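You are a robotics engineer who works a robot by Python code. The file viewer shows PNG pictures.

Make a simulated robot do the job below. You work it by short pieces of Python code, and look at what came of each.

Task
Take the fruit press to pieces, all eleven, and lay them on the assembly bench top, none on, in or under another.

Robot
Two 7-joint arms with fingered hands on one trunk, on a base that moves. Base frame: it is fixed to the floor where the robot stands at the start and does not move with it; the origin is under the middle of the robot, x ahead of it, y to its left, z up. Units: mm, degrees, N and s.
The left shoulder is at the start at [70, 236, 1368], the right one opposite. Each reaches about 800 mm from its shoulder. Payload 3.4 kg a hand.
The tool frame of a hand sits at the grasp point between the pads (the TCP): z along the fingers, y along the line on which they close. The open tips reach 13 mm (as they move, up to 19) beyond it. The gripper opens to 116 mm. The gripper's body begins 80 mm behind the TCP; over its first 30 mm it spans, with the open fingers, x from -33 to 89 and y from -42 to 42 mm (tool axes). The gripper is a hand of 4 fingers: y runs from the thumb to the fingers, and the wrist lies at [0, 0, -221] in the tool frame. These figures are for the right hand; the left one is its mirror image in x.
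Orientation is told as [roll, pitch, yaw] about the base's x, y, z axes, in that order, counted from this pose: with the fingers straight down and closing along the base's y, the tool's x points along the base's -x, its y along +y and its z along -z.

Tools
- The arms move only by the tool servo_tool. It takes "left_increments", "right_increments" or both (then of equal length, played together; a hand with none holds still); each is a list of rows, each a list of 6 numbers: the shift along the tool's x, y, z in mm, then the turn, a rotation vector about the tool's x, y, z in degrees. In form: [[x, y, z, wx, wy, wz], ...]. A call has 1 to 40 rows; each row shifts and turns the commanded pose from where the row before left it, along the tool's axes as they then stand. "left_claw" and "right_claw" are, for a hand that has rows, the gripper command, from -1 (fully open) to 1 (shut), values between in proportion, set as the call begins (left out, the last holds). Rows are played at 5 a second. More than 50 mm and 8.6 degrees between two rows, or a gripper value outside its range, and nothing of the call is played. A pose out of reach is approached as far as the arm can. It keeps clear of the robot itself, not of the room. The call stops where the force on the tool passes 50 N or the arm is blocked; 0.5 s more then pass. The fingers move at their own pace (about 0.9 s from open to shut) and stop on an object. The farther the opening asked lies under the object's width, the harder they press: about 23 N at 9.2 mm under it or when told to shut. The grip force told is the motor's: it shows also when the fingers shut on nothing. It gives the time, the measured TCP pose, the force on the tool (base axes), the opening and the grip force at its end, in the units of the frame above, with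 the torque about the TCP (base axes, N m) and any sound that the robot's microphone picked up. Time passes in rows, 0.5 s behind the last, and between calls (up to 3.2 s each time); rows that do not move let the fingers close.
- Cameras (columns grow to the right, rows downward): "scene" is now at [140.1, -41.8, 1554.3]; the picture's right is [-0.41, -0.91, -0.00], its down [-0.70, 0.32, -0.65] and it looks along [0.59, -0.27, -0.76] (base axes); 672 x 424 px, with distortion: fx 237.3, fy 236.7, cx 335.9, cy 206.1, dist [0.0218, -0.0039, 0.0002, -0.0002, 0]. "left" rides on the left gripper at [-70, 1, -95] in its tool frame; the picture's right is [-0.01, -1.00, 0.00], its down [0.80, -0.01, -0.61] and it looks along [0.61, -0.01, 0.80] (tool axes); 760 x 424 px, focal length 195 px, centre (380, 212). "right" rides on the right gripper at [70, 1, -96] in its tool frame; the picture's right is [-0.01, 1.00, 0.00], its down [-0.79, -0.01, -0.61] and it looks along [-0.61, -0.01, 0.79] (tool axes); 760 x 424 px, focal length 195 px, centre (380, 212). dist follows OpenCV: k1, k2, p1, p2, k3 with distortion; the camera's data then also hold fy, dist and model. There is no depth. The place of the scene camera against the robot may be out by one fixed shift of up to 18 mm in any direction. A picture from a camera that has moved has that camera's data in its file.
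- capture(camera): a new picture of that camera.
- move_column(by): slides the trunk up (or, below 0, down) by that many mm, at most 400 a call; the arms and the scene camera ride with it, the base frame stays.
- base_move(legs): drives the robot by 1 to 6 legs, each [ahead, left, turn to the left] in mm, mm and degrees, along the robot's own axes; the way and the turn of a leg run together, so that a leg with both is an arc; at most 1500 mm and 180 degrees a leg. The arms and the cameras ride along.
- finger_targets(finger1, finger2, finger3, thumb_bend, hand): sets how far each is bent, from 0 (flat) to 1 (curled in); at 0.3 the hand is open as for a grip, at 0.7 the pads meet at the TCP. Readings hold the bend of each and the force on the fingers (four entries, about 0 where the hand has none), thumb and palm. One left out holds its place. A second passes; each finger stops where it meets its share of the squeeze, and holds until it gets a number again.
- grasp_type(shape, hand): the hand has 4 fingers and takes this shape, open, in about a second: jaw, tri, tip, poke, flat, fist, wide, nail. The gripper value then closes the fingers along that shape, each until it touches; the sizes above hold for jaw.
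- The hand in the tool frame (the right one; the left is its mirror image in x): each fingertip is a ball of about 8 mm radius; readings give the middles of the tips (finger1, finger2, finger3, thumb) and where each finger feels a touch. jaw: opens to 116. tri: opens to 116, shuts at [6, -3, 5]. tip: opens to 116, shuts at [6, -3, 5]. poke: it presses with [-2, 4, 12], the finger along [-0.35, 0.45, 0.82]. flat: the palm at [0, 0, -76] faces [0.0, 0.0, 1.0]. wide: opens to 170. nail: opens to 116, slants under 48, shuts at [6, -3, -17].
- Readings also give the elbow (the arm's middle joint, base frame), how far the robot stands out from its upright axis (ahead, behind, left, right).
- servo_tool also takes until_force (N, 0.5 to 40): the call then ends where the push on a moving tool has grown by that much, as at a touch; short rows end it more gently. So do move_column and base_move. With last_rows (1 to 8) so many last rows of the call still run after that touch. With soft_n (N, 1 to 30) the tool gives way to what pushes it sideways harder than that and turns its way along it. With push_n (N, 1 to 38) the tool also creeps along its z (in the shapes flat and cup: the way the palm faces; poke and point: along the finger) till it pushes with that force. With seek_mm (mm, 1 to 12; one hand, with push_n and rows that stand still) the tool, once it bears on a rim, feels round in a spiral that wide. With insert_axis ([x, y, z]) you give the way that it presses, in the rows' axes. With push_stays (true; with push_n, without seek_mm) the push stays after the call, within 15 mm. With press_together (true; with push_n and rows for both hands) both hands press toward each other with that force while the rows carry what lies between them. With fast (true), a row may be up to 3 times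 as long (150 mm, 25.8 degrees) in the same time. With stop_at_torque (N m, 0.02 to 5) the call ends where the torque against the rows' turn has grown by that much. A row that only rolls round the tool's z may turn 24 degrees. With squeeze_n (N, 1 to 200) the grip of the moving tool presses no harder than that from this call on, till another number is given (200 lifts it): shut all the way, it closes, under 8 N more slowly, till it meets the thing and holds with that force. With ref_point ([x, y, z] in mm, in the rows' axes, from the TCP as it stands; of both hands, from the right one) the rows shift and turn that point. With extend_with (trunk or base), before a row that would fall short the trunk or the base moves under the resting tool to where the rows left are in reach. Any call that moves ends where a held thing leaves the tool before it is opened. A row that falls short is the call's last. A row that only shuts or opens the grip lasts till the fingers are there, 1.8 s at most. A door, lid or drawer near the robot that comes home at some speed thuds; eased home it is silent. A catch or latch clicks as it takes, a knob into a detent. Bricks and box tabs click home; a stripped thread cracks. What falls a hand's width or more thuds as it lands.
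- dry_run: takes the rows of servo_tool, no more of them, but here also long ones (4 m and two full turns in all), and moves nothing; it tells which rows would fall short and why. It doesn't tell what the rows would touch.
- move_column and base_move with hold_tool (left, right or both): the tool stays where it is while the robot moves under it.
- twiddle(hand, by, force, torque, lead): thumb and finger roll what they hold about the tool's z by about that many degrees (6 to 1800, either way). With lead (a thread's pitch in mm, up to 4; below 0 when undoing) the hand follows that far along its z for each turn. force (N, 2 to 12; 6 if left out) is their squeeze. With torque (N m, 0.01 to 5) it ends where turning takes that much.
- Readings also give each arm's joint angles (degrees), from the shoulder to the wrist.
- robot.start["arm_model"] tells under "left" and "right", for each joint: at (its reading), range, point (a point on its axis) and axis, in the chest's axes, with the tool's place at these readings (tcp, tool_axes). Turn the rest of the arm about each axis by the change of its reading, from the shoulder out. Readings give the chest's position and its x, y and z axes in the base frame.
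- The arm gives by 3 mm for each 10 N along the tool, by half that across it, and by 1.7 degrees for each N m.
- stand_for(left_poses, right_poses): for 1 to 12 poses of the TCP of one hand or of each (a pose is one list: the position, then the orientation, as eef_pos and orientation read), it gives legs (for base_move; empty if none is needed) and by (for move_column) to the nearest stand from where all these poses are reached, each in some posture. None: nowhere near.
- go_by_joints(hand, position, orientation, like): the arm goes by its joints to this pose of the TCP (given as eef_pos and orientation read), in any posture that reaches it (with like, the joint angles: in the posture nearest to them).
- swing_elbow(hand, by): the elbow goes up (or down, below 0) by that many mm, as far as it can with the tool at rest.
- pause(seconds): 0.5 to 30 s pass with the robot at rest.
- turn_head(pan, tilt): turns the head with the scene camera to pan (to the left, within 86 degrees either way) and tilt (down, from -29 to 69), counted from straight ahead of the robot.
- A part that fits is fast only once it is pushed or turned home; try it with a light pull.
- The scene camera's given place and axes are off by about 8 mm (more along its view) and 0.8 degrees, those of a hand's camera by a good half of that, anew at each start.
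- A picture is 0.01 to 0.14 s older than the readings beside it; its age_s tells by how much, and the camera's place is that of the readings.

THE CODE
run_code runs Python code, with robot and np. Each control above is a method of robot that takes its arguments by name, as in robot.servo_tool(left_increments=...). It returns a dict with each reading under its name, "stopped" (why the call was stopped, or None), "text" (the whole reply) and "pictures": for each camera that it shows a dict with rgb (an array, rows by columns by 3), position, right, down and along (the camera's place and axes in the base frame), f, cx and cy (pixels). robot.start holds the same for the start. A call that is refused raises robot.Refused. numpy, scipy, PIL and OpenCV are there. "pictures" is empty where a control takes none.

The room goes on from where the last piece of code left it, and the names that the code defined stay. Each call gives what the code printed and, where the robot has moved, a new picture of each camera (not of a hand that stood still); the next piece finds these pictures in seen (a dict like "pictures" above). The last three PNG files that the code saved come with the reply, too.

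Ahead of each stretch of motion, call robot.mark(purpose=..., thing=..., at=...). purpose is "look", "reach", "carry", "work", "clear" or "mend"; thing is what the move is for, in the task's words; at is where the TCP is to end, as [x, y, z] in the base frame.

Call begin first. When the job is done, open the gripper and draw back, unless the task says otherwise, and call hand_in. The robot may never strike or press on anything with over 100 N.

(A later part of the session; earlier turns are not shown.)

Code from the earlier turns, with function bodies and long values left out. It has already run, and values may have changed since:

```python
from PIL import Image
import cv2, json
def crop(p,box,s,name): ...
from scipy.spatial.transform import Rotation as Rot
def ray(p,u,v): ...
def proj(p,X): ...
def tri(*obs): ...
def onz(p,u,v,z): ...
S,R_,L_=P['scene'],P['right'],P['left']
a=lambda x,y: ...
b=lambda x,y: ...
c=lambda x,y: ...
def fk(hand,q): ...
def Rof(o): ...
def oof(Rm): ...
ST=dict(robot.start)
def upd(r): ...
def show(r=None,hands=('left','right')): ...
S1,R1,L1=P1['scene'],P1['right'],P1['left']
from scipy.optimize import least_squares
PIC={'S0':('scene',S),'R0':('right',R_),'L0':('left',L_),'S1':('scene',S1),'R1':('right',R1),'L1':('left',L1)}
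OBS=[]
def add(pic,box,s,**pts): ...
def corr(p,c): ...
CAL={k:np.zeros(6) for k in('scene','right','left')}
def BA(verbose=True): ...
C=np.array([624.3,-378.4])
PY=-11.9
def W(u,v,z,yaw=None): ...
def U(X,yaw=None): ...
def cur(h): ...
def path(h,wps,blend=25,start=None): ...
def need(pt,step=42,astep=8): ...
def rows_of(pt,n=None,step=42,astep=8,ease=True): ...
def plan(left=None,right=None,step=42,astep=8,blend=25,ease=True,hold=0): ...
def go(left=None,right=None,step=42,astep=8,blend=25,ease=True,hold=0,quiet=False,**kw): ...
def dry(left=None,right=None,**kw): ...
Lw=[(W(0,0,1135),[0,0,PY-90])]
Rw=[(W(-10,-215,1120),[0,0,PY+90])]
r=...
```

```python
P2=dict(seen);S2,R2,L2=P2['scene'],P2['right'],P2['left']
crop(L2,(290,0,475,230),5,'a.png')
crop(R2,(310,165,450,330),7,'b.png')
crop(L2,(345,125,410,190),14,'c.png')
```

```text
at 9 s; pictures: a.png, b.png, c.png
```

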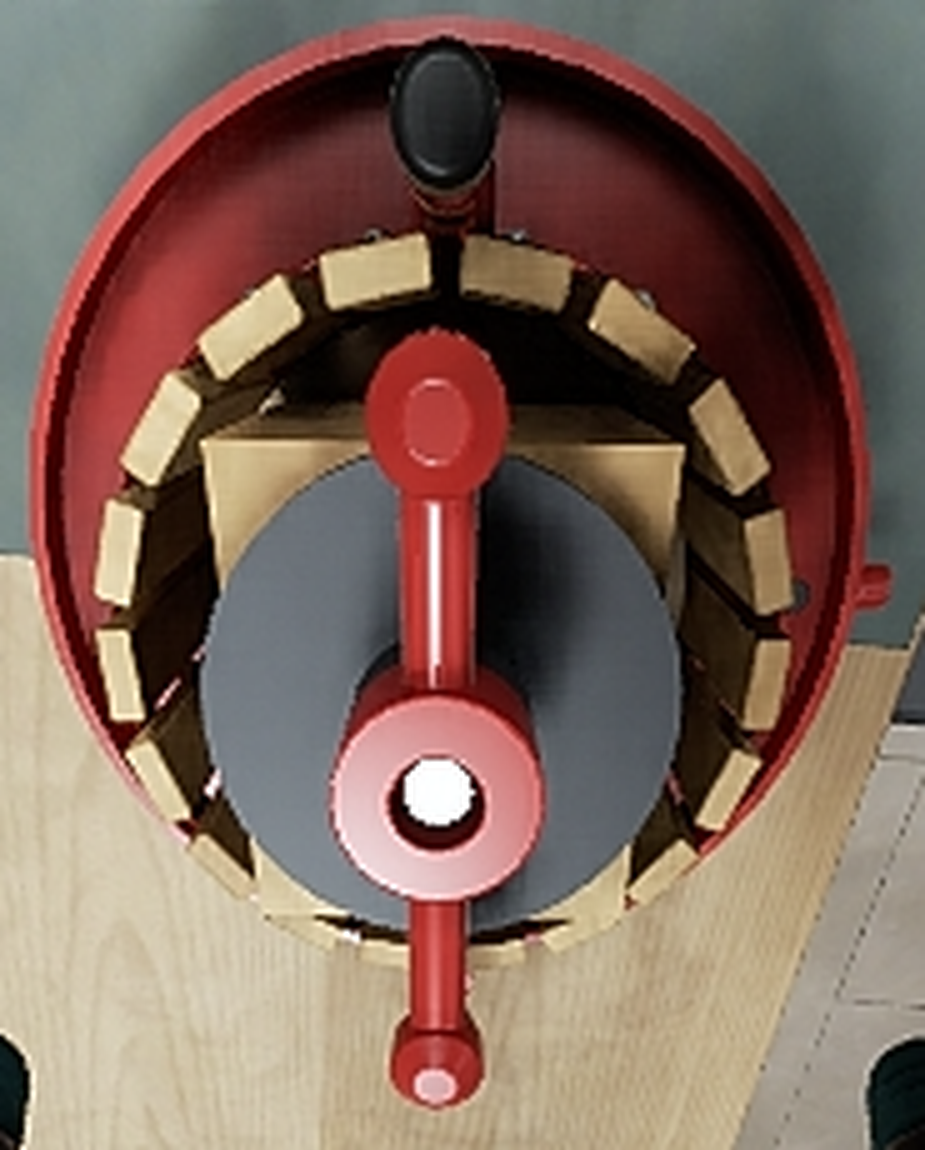

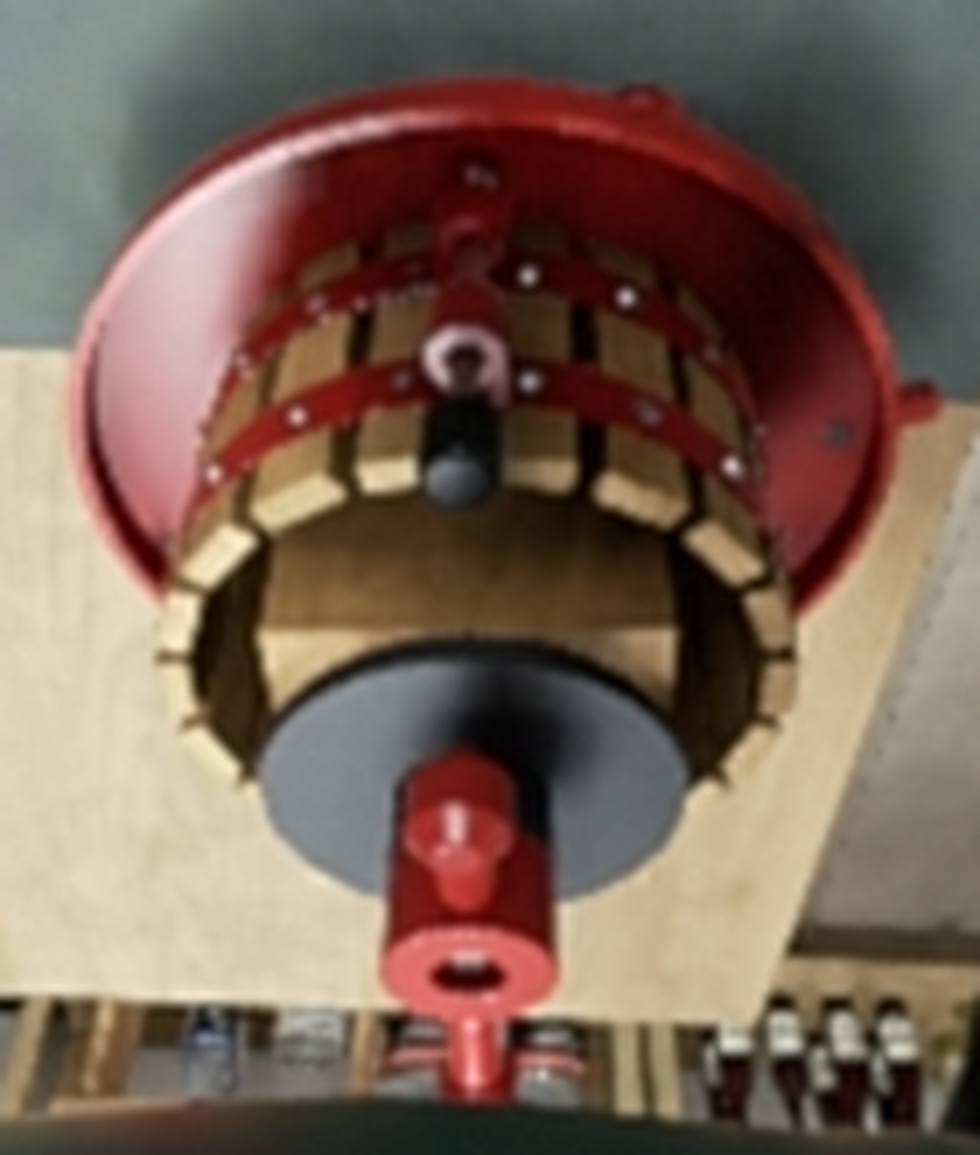

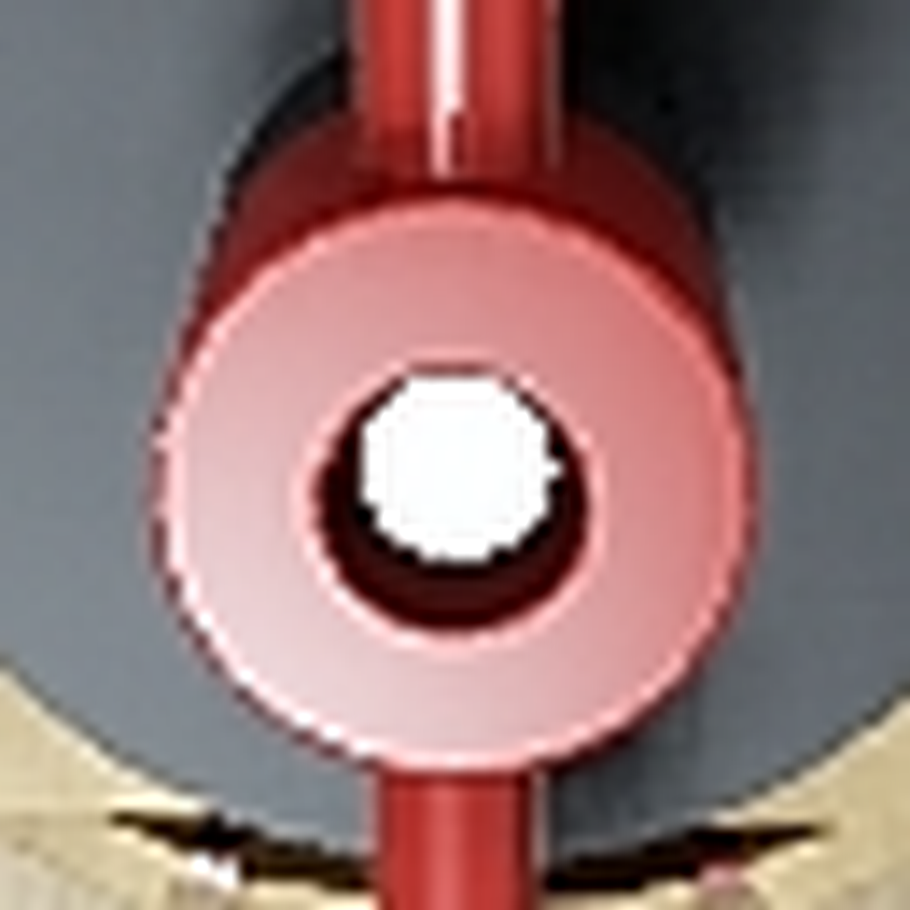

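```python
PIC.update({'S2':('scene',S2),'R2':('right',R2),'L2':('left',L2)})
add('L2',(290,0),5,pinR=(443,105),blkR=(685,444),blkRB=(202,438),ballR=(438,413),ballL=(437,1062))
add('L2',(345,125),14,nut=(452,497))
add('R2',(310,165),7,nut=(469,973),pinR=(462,476),blkR=(680,627),blkRB=(256,629),drain=(838,433),ballR=(460,805))
add('L2',(290,0),5,matFL=(908,652))
PT=BA()
def cp(p,cam): return corr(p,CAL[cam])
l2=cp(L2,'left');r2=cp(R2,'right');s1=cp(S1,'scene');l1=cp(L1,'left')
def px(box,s,x,y): return box[0]+x/s-.5,box[1]+y/s-.5
for n in PT: print(n,U(PT[n]))
for x,y in((152,497),(757,497),(452,197),(452,772),(315,497),(590,497)): print('hub',U(onz(l2,*px((345,125),14,x,y),PT['nut'][2])))
for z in (1060,1065,1068): print('spindle',z,U(onz(l2,*px((345,125),14,457,462),z)),U(onz(l2,*px((345,125),14,360,462),z)))
```

```text
{'scene': [-0.18, 0.17, -0.67, 5.86, -0.26, 10.93], 'right': [0.5, -0.8, -0.06, 4.11, 7.9, 4.45], 'left': [-0.25, 0.13, -0.09, -1.17, 3.22, 0.16]}
rms 0.37198964935265716 [('R0', 'ballR', [0.3, -1.9])]
FR [  219.3 -1152.6   845.2]
ballL [ 635.3 -320.1 1071.9]
ballR [ 612.3 -432.1 1069.5]
blkL [ 590.7 -317.5 1019.6]
blkR [ 569.9 -415.5 1020.5]
blkRB [ 657.9 -433.4 1019.4]
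drain [ 518.8 -354.2  903.6]
h1 [  318.2 -1085.9   867.8]
h2 [  340.7 -1021.3   863.2]
matFL [ 465.3 -315.   861.1]
matFR [ 351.2 -707.9  860.2]
nut [ 624.1 -376.2 1071. ]
pinL [ 644.2 -283.6 1018. ]
pinR [ 604.6 -468.3 1019.2]
FR [-236.7 -841.1  845.2]
ballL [  -1.3   59.3 1071.9]
ballR [  -0.7  -55.1 1069.5]
blkL [ -45.5   52.6 1019.6]
blkR [ -45.6  -47.5 1020.5]
blkRB [  44.3  -46.8 1019.4]
drain [-108.2    1.9  903.6]
h1 [-153.6 -755.4  867.8]
h2 [-144.9 -687.5  863.2]
matFL [-168.7   29.3  861.1]
matFR [-199.3 -378.8  860.2]
nut [  -0.7    2.1 1071. ]
pinL [  -0.1   96.9 1018. ]
pinR [  -0.7  -92.  1019.2]
hub [  18.1    2.3 1071. ]
hub [ -19.9    1.7 1071. ]
hub [  -0.7  -16.4 1071. ]
hub [  -0.8   21.3 1071. ]
hub [   7.9    2.1 1071. ]
hub [  -9.4    1.9 1071. ]
spindle 1060 [  -0.9    4.2 1060. ] [   5.5    4.3 1060. ]
spindle 1065 [  -1.     2.1 1065. ] [   5.3    2.2 1065. ]
spindle 1068 [  -1.     0.9 1068. ] [   5.1    1.  1068. ]
at 9 s; pictures: none, as the robot has not moved
```

```python
C=W(-0.7,2.2,0)[:2];print(C)
robot.mark(purpose='reach',thing='wing nut of the fruit press',at=W(0,0,1062).tolist())
r=upd(robot.grasp_type(shape='wide',hand='left'))
r=go(left=[(W(0,0,1062),[0,0,PY-90])],step=20,left_claw=0.3)
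print(U(r['left_eef_pos']),r['left_fingertips'])
```

```text
[ 624.1 -376.1]
t 11.6 stopped None base [176.0, -247.8, -17.1] chest [181.0, -245.8, 1307.8]
  left pos [625.1, -376.3, 1062.0] ori [-0.3, -0.1, -101.8] F [0.7, 0.1, -0.2] T [0.01, 0.02, 0.02] open 63.2 grip 3.9
     q [88.1, 16.1, -91.8, 87.7, -91.6, 87.4, -103.0] ff [0.0, 0.1, 0.0, 0.1, 0.0, 0.0] elbow [587.9, -69.8, 1298.7]
[   1.    0. 1062.] [[-18.5, 40.3, 5.3], [18.7, 40.2, 4.0], [18.4, -40.3, 5.4], [-19.4, -38.3, 4.9]]
at 12 s; pictures: scene, left
```

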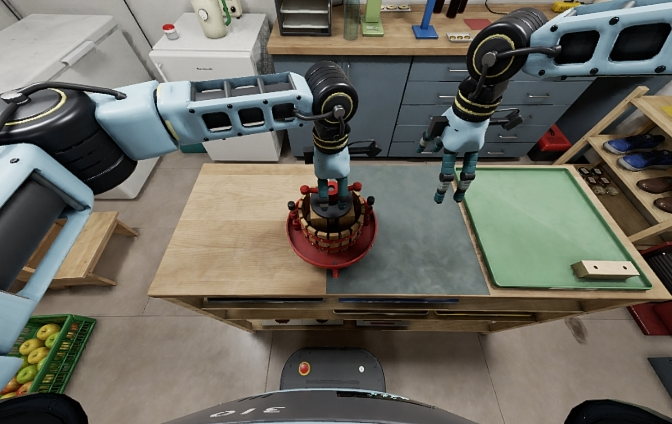

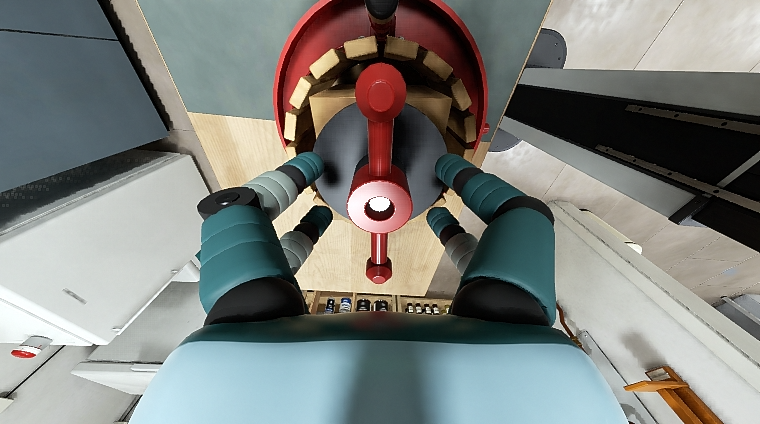

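```python
L3=seen['left'];l3=cp(L3,'left')
def tips(h):
    p,Rm=cur(h);return np.array(ST[h+'_fingertips'])@Rm.T+p
def overlay(p,box,s,name,pts=(),polys=()):
    im=np.array(Image.fromarray(p['rgb']).crop(box).resize((int((box[2]-box[0])*s),int((box[3]-box[1])*s)),Image.LANCZOS))
    f=lambda X:np.round((proj(p,X)-box[:2]+.5)*s).astype(np.int32)
    for X in pts:
        for q in f(X): cv2.circle(im,tuple(map(int,q)),3,(0,255,0),-1)
    for X in polys: cv2.polylines(im,[f(X)],False,(0,255,255),1,cv2.LINE_AA)
    Image.fromarray(im).save(name)
def circ(r,z,u=0,v=0): return np.array([W(u+r*np.cos(t),v+r*np.sin(t),z) for t in np.linspace(0,2*np.pi,60)])
overlay(l3,(260,0,500,300),4,'a.png',[tips('left')],[circ(19,1071),circ(8.5,1071),circ(6.3,1065),circ(50,1026),circ(80,1000),circ(125,915)])
overlay(r2,(310,165,450,330),7,'b.png',[],[circ(19,1071),circ(19,1041),circ(50,1026),circ(80,1000),circ(125,915)])
def roll(deg,dz=0,n=None):
    n=n or int(np.ceil(abs(deg)/23));return [[0,0,-dz/n,0,0,-deg/n]]*n   # deg>0: counter-clockwise from above
for d in (270,300,330):
    try: print(d,robot.dry_run(left_increments=roll(d,3))['text'][:400])
    except robot.Refused as e: print(e)
```

```text
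270 every row is in reach
left fingertips at the last pose, as now bent (base frame): [[598.0, -410.0, 1060.0], [635.0, -418.0, 1060.0], [652.0, -340.0, 1059.0], [614.0, -333.0, 1059.0]]
300 every row is in reach
left fingertips at the last pose, as now bent (base frame): [[619.0, -419.0, 1060.0], [655.0, -407.0, 1060.0], [630.0, -331.0, 1060.0], [595.0, -344.0, 1060.0]]
330 left hand would fall short: row 14, 15 (row 14: joint 3, 7 at its end (1 is at the shoulder); short by 2.0 mm and 6.0 degrees; another posture of the arm reaches the last pose; with extend_with the robot looks for a place from which the rows are in reach)
left fingertips at the last pose, as now bent (base frame): [[642.0, -416.0, 1060.0], [667.0, -388.0, 1060.0], [608.0, -334.0, 1060.0], [583.0,
at 12 s; pictures: scene, a.png, b.png
```

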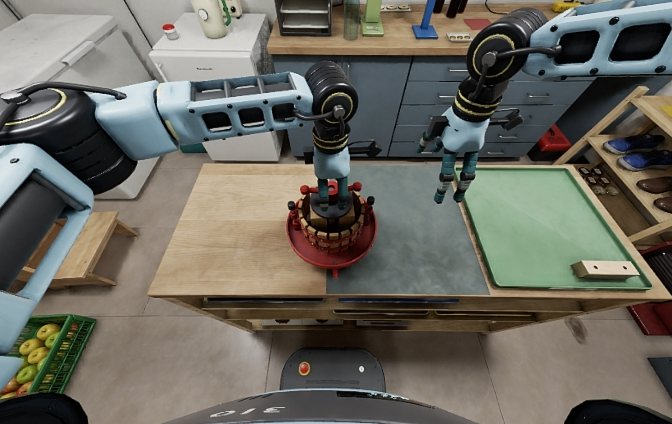

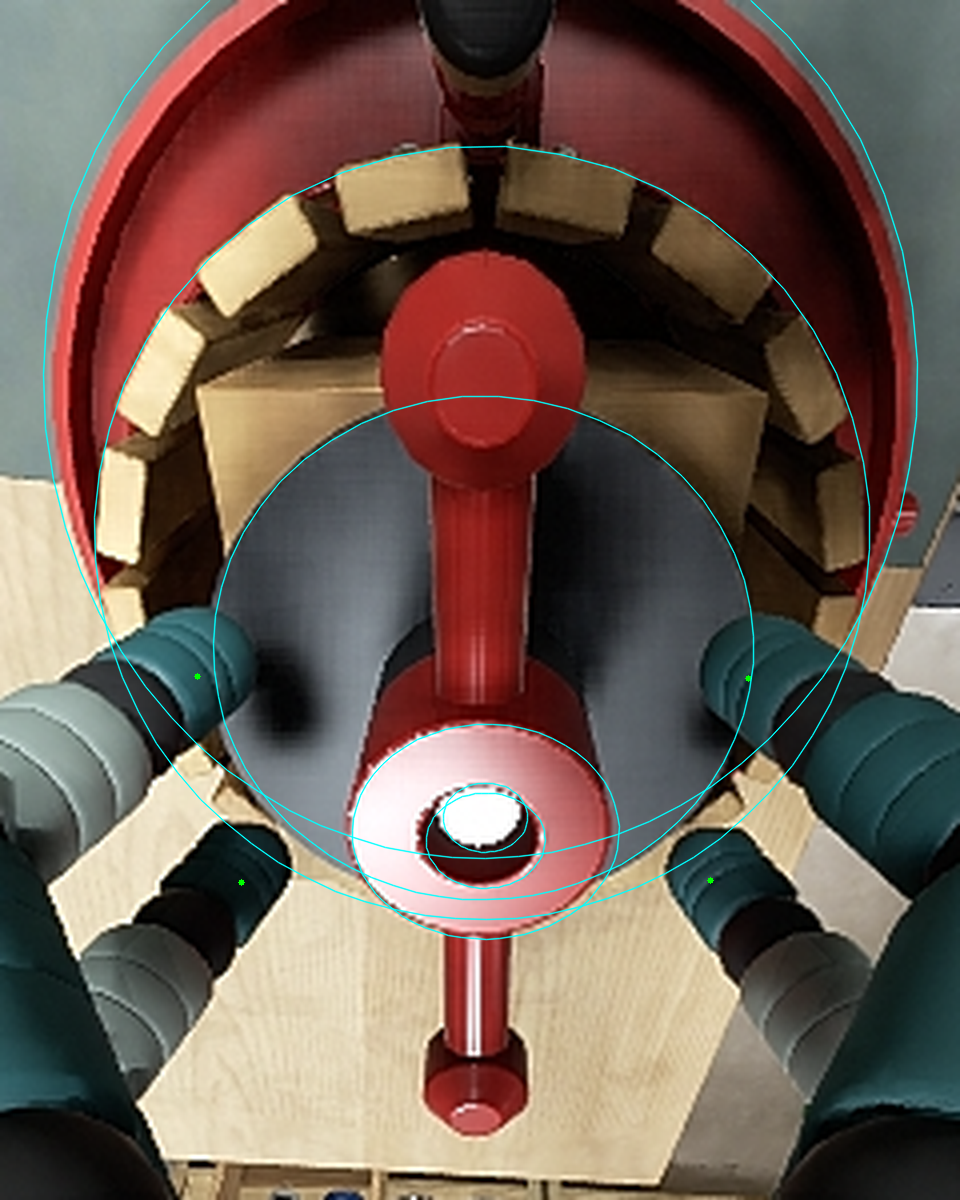

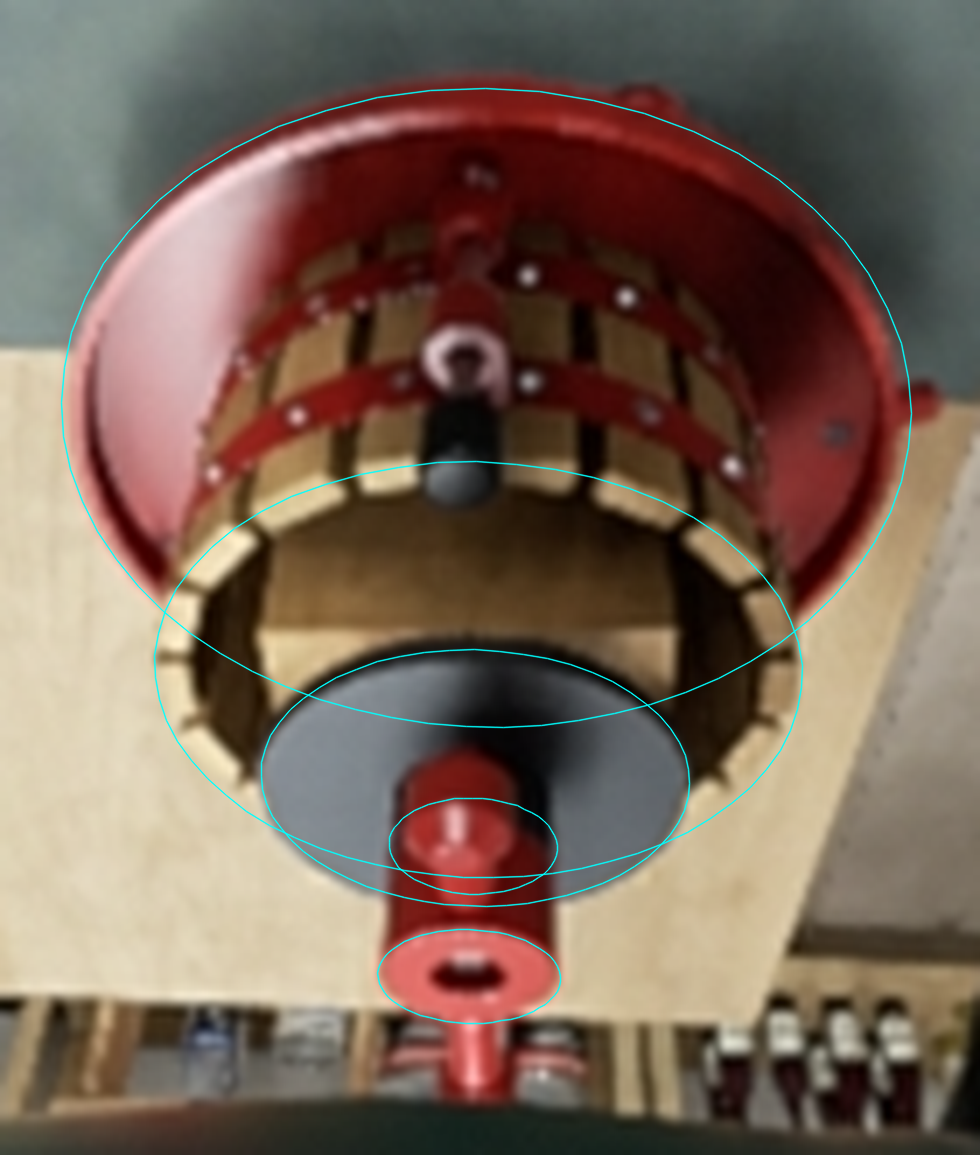

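```python
Z=[0.]*6
robot.mark(purpose='work',thing='wing nut of the fruit press',at=W(0,0,1063).tolist())
r=upd(robot.servo_tool(left_increments=[[0,-0.8,0,0,0,0],Z,Z,Z],left_claw=1));show(r,['left']);print(r['left_fingertips'],U(r['left_eef_pos']))
L4=r['pictures']['left']
if np.linalg.norm(r['left_wrist_force'])<12:
    r=upd(robot.servo_tool(left_increments=roll(90,1,9),stop_at_torque=1.5));show(r,['left']);print(r['left_fingertips'],U(r['left_eef_pos']))
    print(r['text'][-300:])
Image.fromarray(L4['rgb']).save('a.png')
```

```text
t 15.2 stopped None base [176.0, -247.8, -17.1] chest [183.4, -246.0, 1309.4]
  left pos [624.5, -374.5, 1062.0] ori [-0.3, 0.0, -101.8] F [3.1, 0.3, -2.1] T [0.08, -0.04, -0.07] open 14.0 grip 23.0
     q [88.2, 16.4, -91.9, 88.4, -91.8, 87.5, -102.6] ff [25.1, 24.1, 19.9, 0.0, 21.1, 0.0] elbow [587.7, -70.9, 1298.7]
[[-18.8, 13.0, 2.2], [18.6, 15.7, 4.3], [18.6, -12.8, 4.1], [-20.1, -8.3, 1.9]] [   0.1    1.7 1062. ]
Traceback (most recent call last):
  File "code14", line 5, in <module>
    L4=r['pictures']['left']
       ~~~~~~~~~~~~~^^^^^^^^
KeyError: 'left'
at 15 s; pictures: scene, left
```

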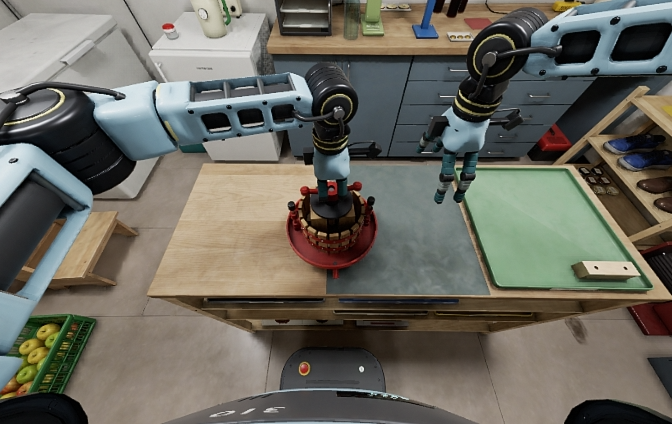

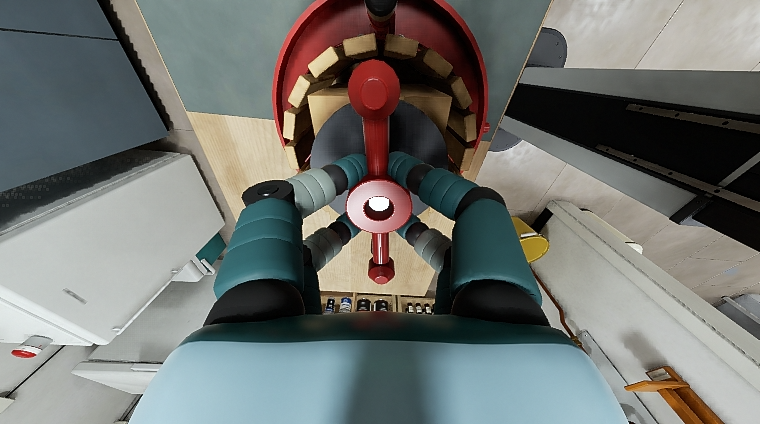

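```python
L4=seen['left']
r=upd(robot.servo_tool(left_increments=roll(92,1,6),stop_at_torque=1.5));show(r,['left']);print(r['left_fingertips'],U(r['left_eef_pos']))
print(r['text'][-300:])
def cap(c): return robot.capture(camera=c)['pictures'][c]
R4=cap('right');crop(R4,(310,165,450,330),7,'b.png')
```

```text
t 17.0 stopped None base [176.0, -247.8, -17.1] chest [183.3, -244.5, 1307.3]
  left pos [624.9, -374.7, 1061.7] ori [0.1, 0.4, -10.2] F [3.9, 0.5, -0.7] T [0.06, -0.02, -0.06] open 14.0 grip 22.4
     q [88.6, 16.3, -92.0, 88.2, -91.2, 87.5, -11.1] ff [27.8, 24.4, 19.3, 0.0, 24.2, 0.1] elbow [590.4, -70.1, 1302.4]
[[-18.8, 13.0, 2.2], [18.5, 13.3, 4.0], [18.6, -12.5, 2.9], [-20.1, -8.3, 1.9]] [   0.5    1.5 1061.7]
0.0, -180.0]
trunk travel left (down, up): [-815.0, 125.0]
robot x, y, heading: [176.0, -247.8, -17.1]
stands out: [563.0, 263.0, 344.0, 474.0]
chest position: [183.3, -244.5, 1307.3]
chest axes: [[0.9558, -0.294, -0.0045], [0.294, 0.9558, 0.0003], [0.0042, -0.0016, 1.0]]
head pan, tilt: [0.1, 56.1]
at 17 s; pictures: scene, left, b.png
```

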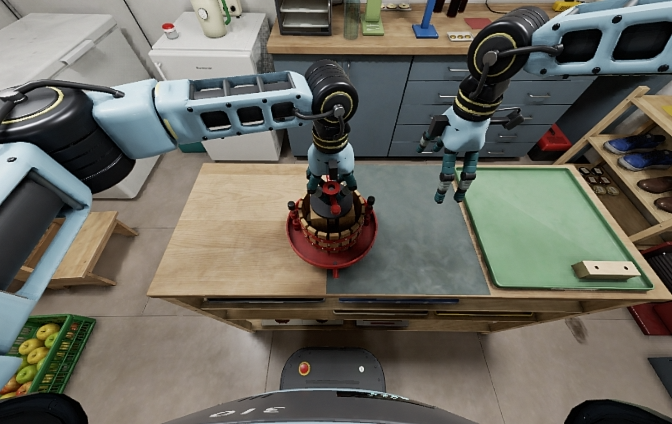

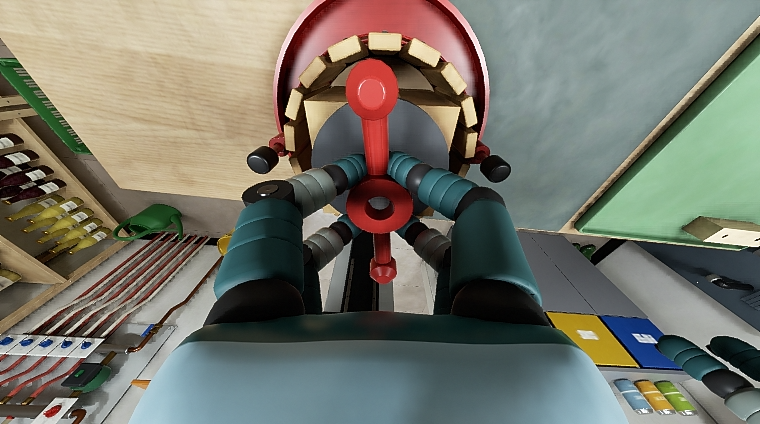

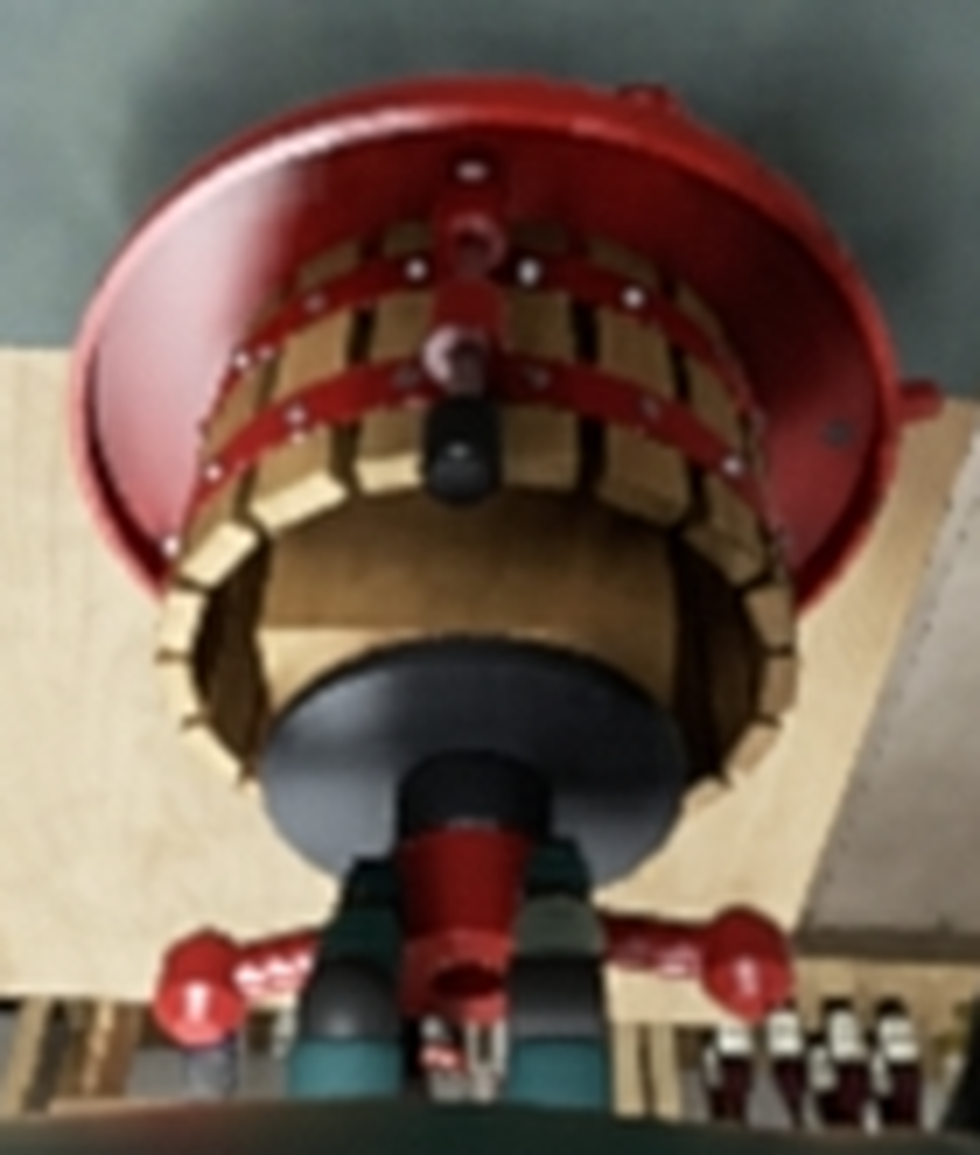

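```python
r=upd(robot.servo_tool(left_increments=roll(205,2.5,10),stop_at_torque=1.0));show(r,['left']);print(r['left_fingertips'],U(r['left_eef_pos']))
R5=cap('right');crop(R5,(350,250,405,325),14,'b.png');crop(R2,(350,250,405,325),14,'a.png')
```

```text
t 20.2 stopped None base [175.9, -247.8, -17.1] chest [183.7, -244.9, 1307.4]
  left pos [625.6, -374.9, 1065.8] ori [0.1, -0.3, -164.8] F [6.2, -1.3, -1.5] T [-0.04, -0.07, -0.05] open 13.7 grip 23.1
     q [129.5, -5.4, -142.8, 88.5, -32.7, 50.4, 173.7] ff [28.4, 28.3, 23.4, 0.0, 25.0, 0.0] elbow [512.9, -144.1, 1461.5]
[[-19.1, 12.8, 2.7], [18.6, 12.4, 3.1], [18.5, -11.8, 2.3], [-20.1, -8.3, 1.9]] [   1.3    1.5 1065.8]
at 20 s; pictures: scene, left, b.png, a.png
```

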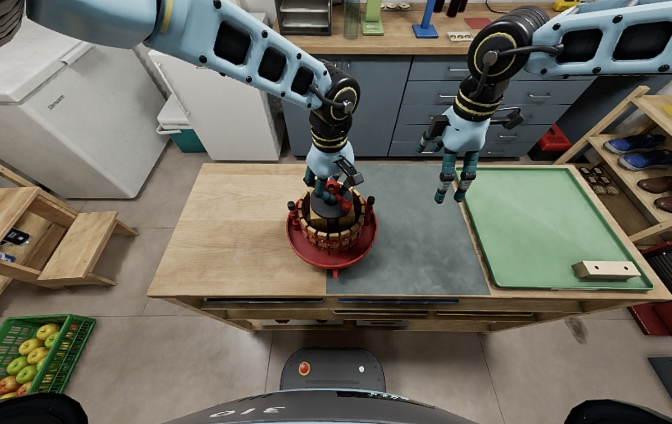

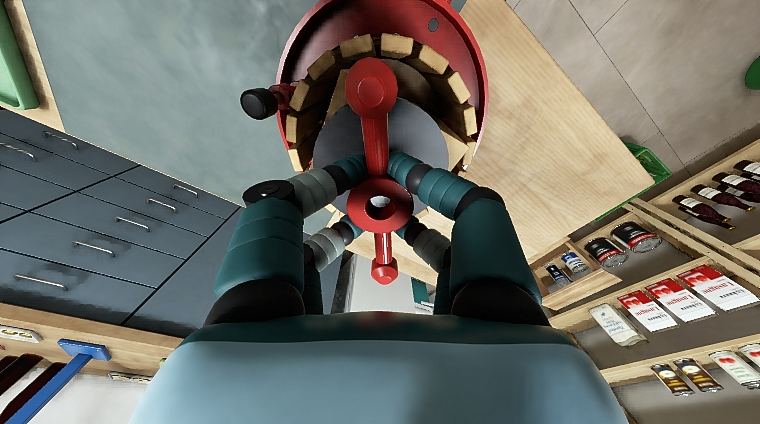

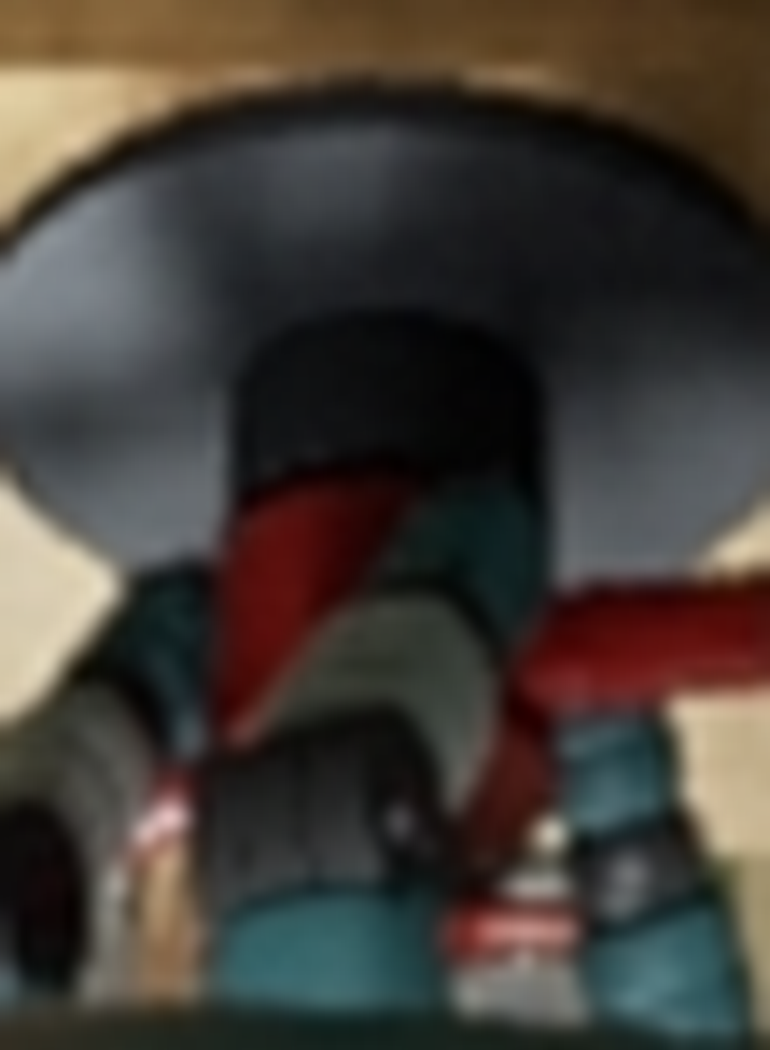

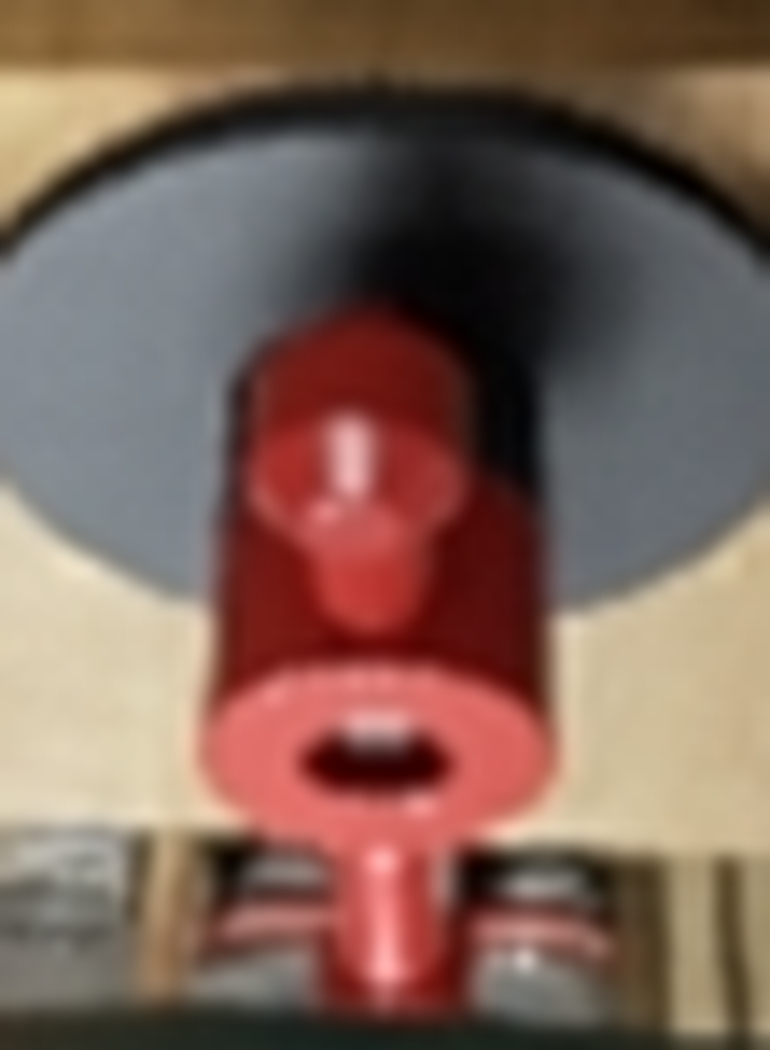

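```python
L5=seen['left']
ims=[]
for p in (L3,L4,L5):
    ims.append(np.array(Image.fromarray(p['rgb']).crop((340,165,420,245)).resize((560,560),Image.LANCZOS)))
Image.fromarray(np.hstack(ims)).save('a.png')
```

```text
at 20 s; pictures: a.png
```

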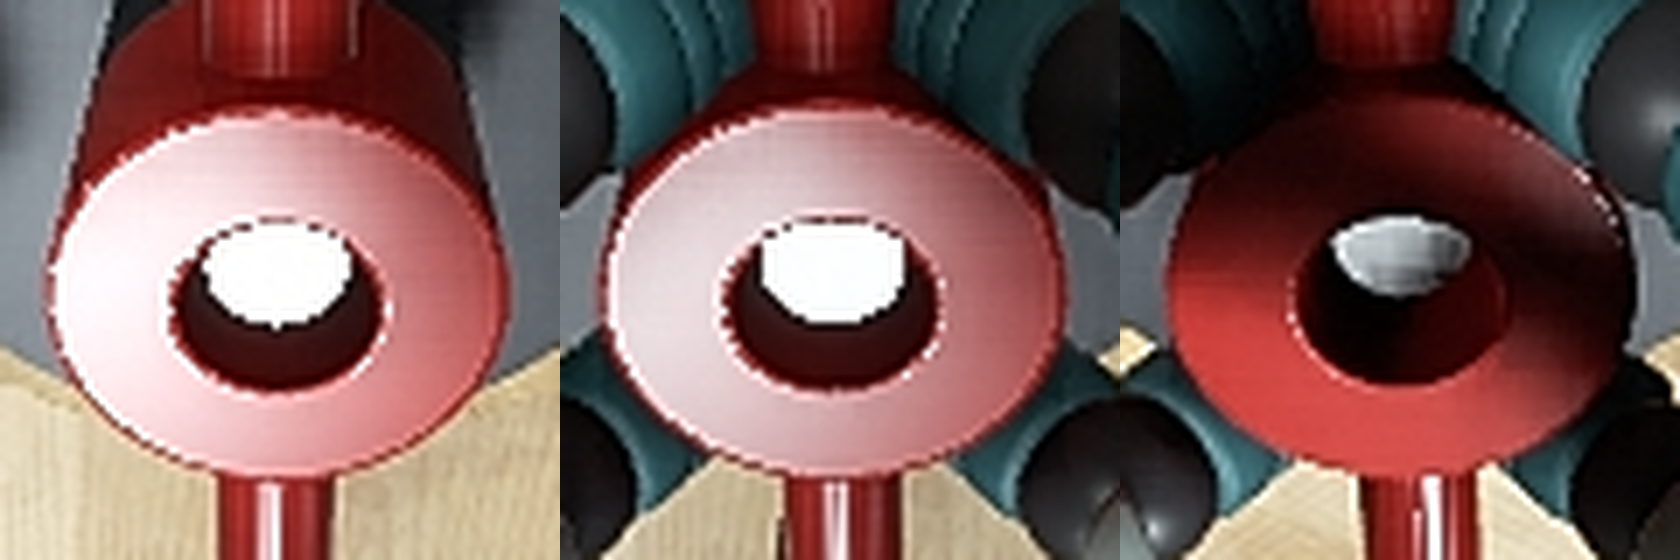

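```python
def rollE(deg,dz=0):
    n=int(np.ceil(abs(deg)/23.5+0.9));w=np.ones(n);w[0]=.6;w[-1]=.5;w/=w.sum()
    return [[0,0,-dz*k,0,0,-deg*k] for k in w]
d=robot.dry_run(left_increments=[Z]+rollE(-360))['text'];print(d[:300])
if 'every row' in d:
    r=upd(robot.servo_tool(left_increments=[Z]+rollE(-360),left_claw=-0.9));show(r,['left']);print(r['left_fingertips'],U(r['left_eef_pos']))
    R6=cap('right');crop(R6,(350,250,405,325),14,'b.png')
```

```text
every row is in reach
left fingertips at the last pose, as now bent (base frame): [[609.0, -391.0, 1062.0], [645.0, -381.0, 1062.0], [639.0, -358.0, 1062.0], [602.0, -371.0, 1063.0]]
t 26.5 stopped None base [176.0, -247.8, -17.1] chest [181.1, -244.5, 1310.0]
  left pos [625.1, -375.1, 1065.9] ori [-0.2, -0.5, -164.9] F [-0.9, 1.1, 0.4] T [0.01, -0.03, -0.01] open 160.9 grip 0.1
     q [98.8, 15.0, -104.0, 88.0, -80.6, 78.7, -166.9] ff [0.1, 0.0, 0.0, 0.0, 0.0, 0.0] elbow [584.5, -73.4, 1343.4]
[[-18.9, 88.9, -10.3], [19.5, 90.7, -10.3], [19.2, -89.4, -9.8], [-19.4, -88.5, -9.5]] [   0.8    1.2 1065.9]
at 26 s; pictures: scene, left, b.png
```

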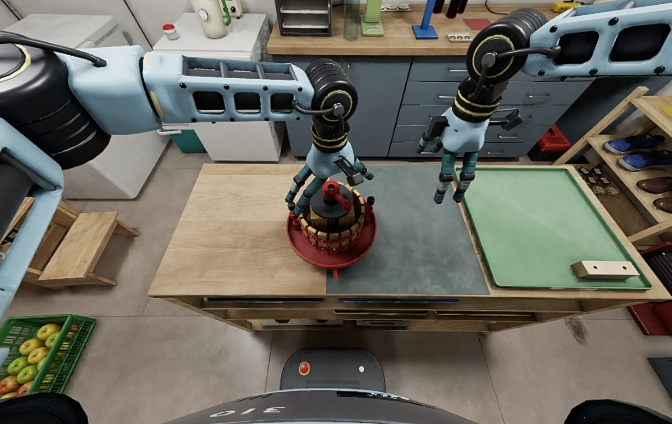

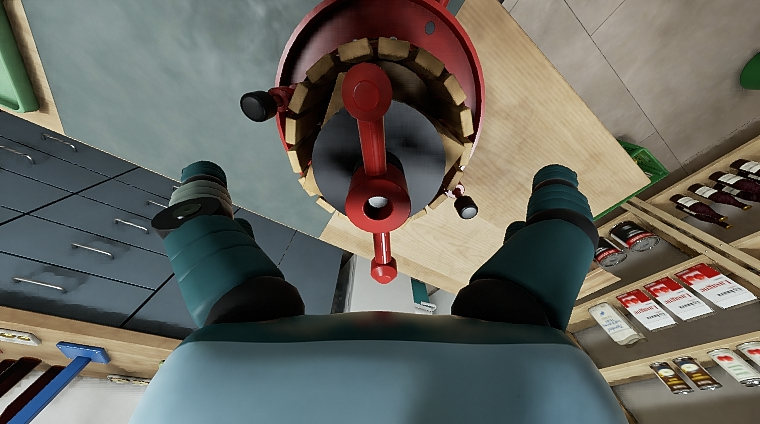

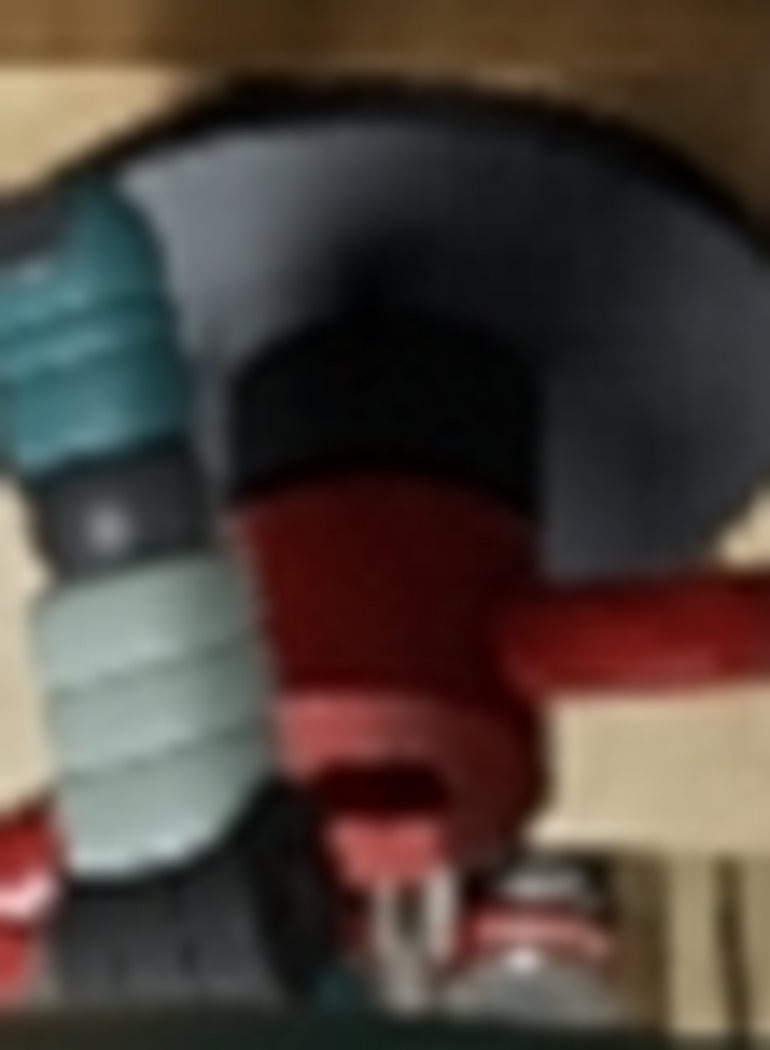

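```python
def stroke(dz=6.0):
    rows=[Z]+rollE(360,dz)
    d=robot.dry_run(left_increments=rows)['text']
    if 'every row' not in d: print(d[:400]);return None
    r=upd(robot.servo_tool(left_increments=rows+[Z,Z],left_claw=1));show(r,['left']);print(r['left_fingertips'],U(r['left_eef_pos']),[ (k,v) for k,v in r.items() if 'sound' in k or 'mean' in k])
    return r
robot.mark(purpose='work',thing='wing nut of the fruit press',at=W(0,0,1071).tolist())
r=stroke()
print(r['text'][:260])
```

```text
t 35.5 stopped None base [176.0, -247.8, -17.1] chest [181.4, -246.1, 1307.3]
  left pos [622.8, -375.9, 1070.0] ori [0.2, -0.3, -165.1] F [-1.9, 1.3, -8.1] T [-0.06, -0.22, -0.03] open 16.6 grip 22.8
     q [130.0, -4.9, -142.2, 88.9, -32.9, 50.9, 173.7] ff [29.8, 25.8, 21.4, 0.0, 19.9, 0.1] elbow [512.2, -143.2, 1463.8]
[[-19.3, 7.4, 4.4], [19.3, 17.0, 4.4], [18.8, -16.3, 3.8], [-19.0, -14.7, 3.4]] [  -1.3   -0.1 1070. ] [('left_mean force', [-0.07, 0.82, -8.01]), ('right_mean force', [0.08, 0.25, -0.04])]
time_s: 35.5
left_eef_pos: [622.8, -375.9, 1070.0]
left_orientation: [0.2, -0.3, -165.1]
left_wrist_force: [-1.9, 1.3, -8.1]
left_mean force: [-0.07, 0.82, -8.01]
left_wrist_torque: [-0.06, -0.22, -0.03]
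left_opening: 16.6
left_grip_force: 22.8
left_shape: wid
at 36 s; pictures: scene, left
```

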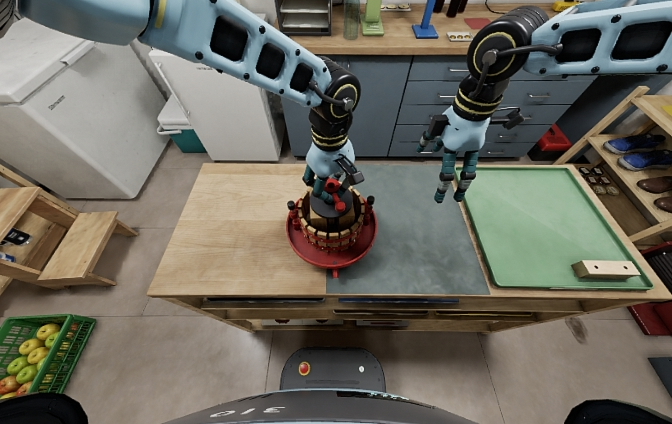

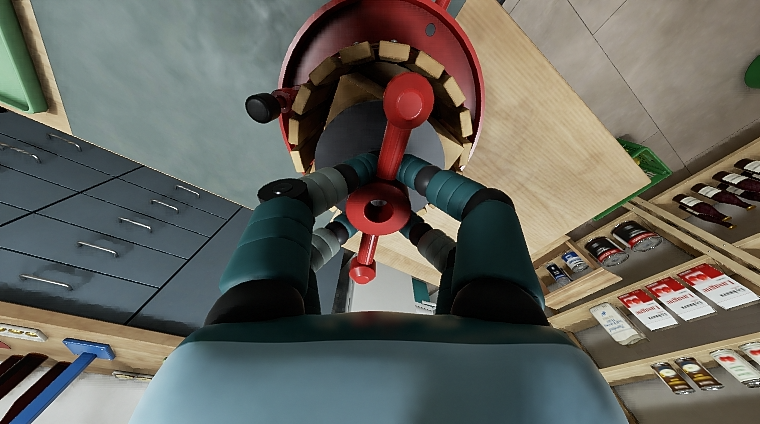

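```python
def back(dz=-2.0):
    r=upd(robot.servo_tool(left_increments=[Z]+rollE(-360,dz),left_claw=-0.9));print('back',r['stopped'],U(r['left_eef_pos']),r['left_orientation'],r['left_joint angles'][6],r['left_wrist_force'])
    return r
r=back();Lb=cap('left');crop(Lb,(280,30,480,300),3,'a.png')
if not r['stopped'] and np.linalg.norm(U(r['left_eef_pos'])[:2])<3.5:
    robot.mark(purpose='work',thing='wing nut of the fruit press',at=W(0,0,1075).tolist())
    r=stroke()
```

```text
back None [  -0.4    2.8 1071. ] [0.0, -0.4, -164.8] -166.9 [0.3, 0.2, -0.2]
t 50.9 stopped None base [175.9, -247.8, -17.1] chest [182.3, -245.2, 1306.8]
  left pos [625.6, -373.8, 1074.7] ori [-0.2, 0.0, -164.8] F [-0.1, 3.5, -9.0] T [0.06, -0.17, -0.04] open 13.6 grip 23.2
     q [130.7, -5.4, -142.4, 88.4, -32.0, 51.8, 173.4] ff [26.7, 26.0, 23.1, 0.0, 17.8, 0.0] elbow [510.7, -145.2, 1463.9]
[[-18.9, 13.7, 3.9], [19.2, 12.7, 4.3], [19.3, -13.8, 4.4], [-19.2, -11.2, 3.3]] [   1.     2.6 1074.7] [('left_mean force', [0.4, 3.51, -8.6]), ('right_mean force', [0.36, -0.07, -0.25])]
at 51 s; pictures: scene, left, a.png
```

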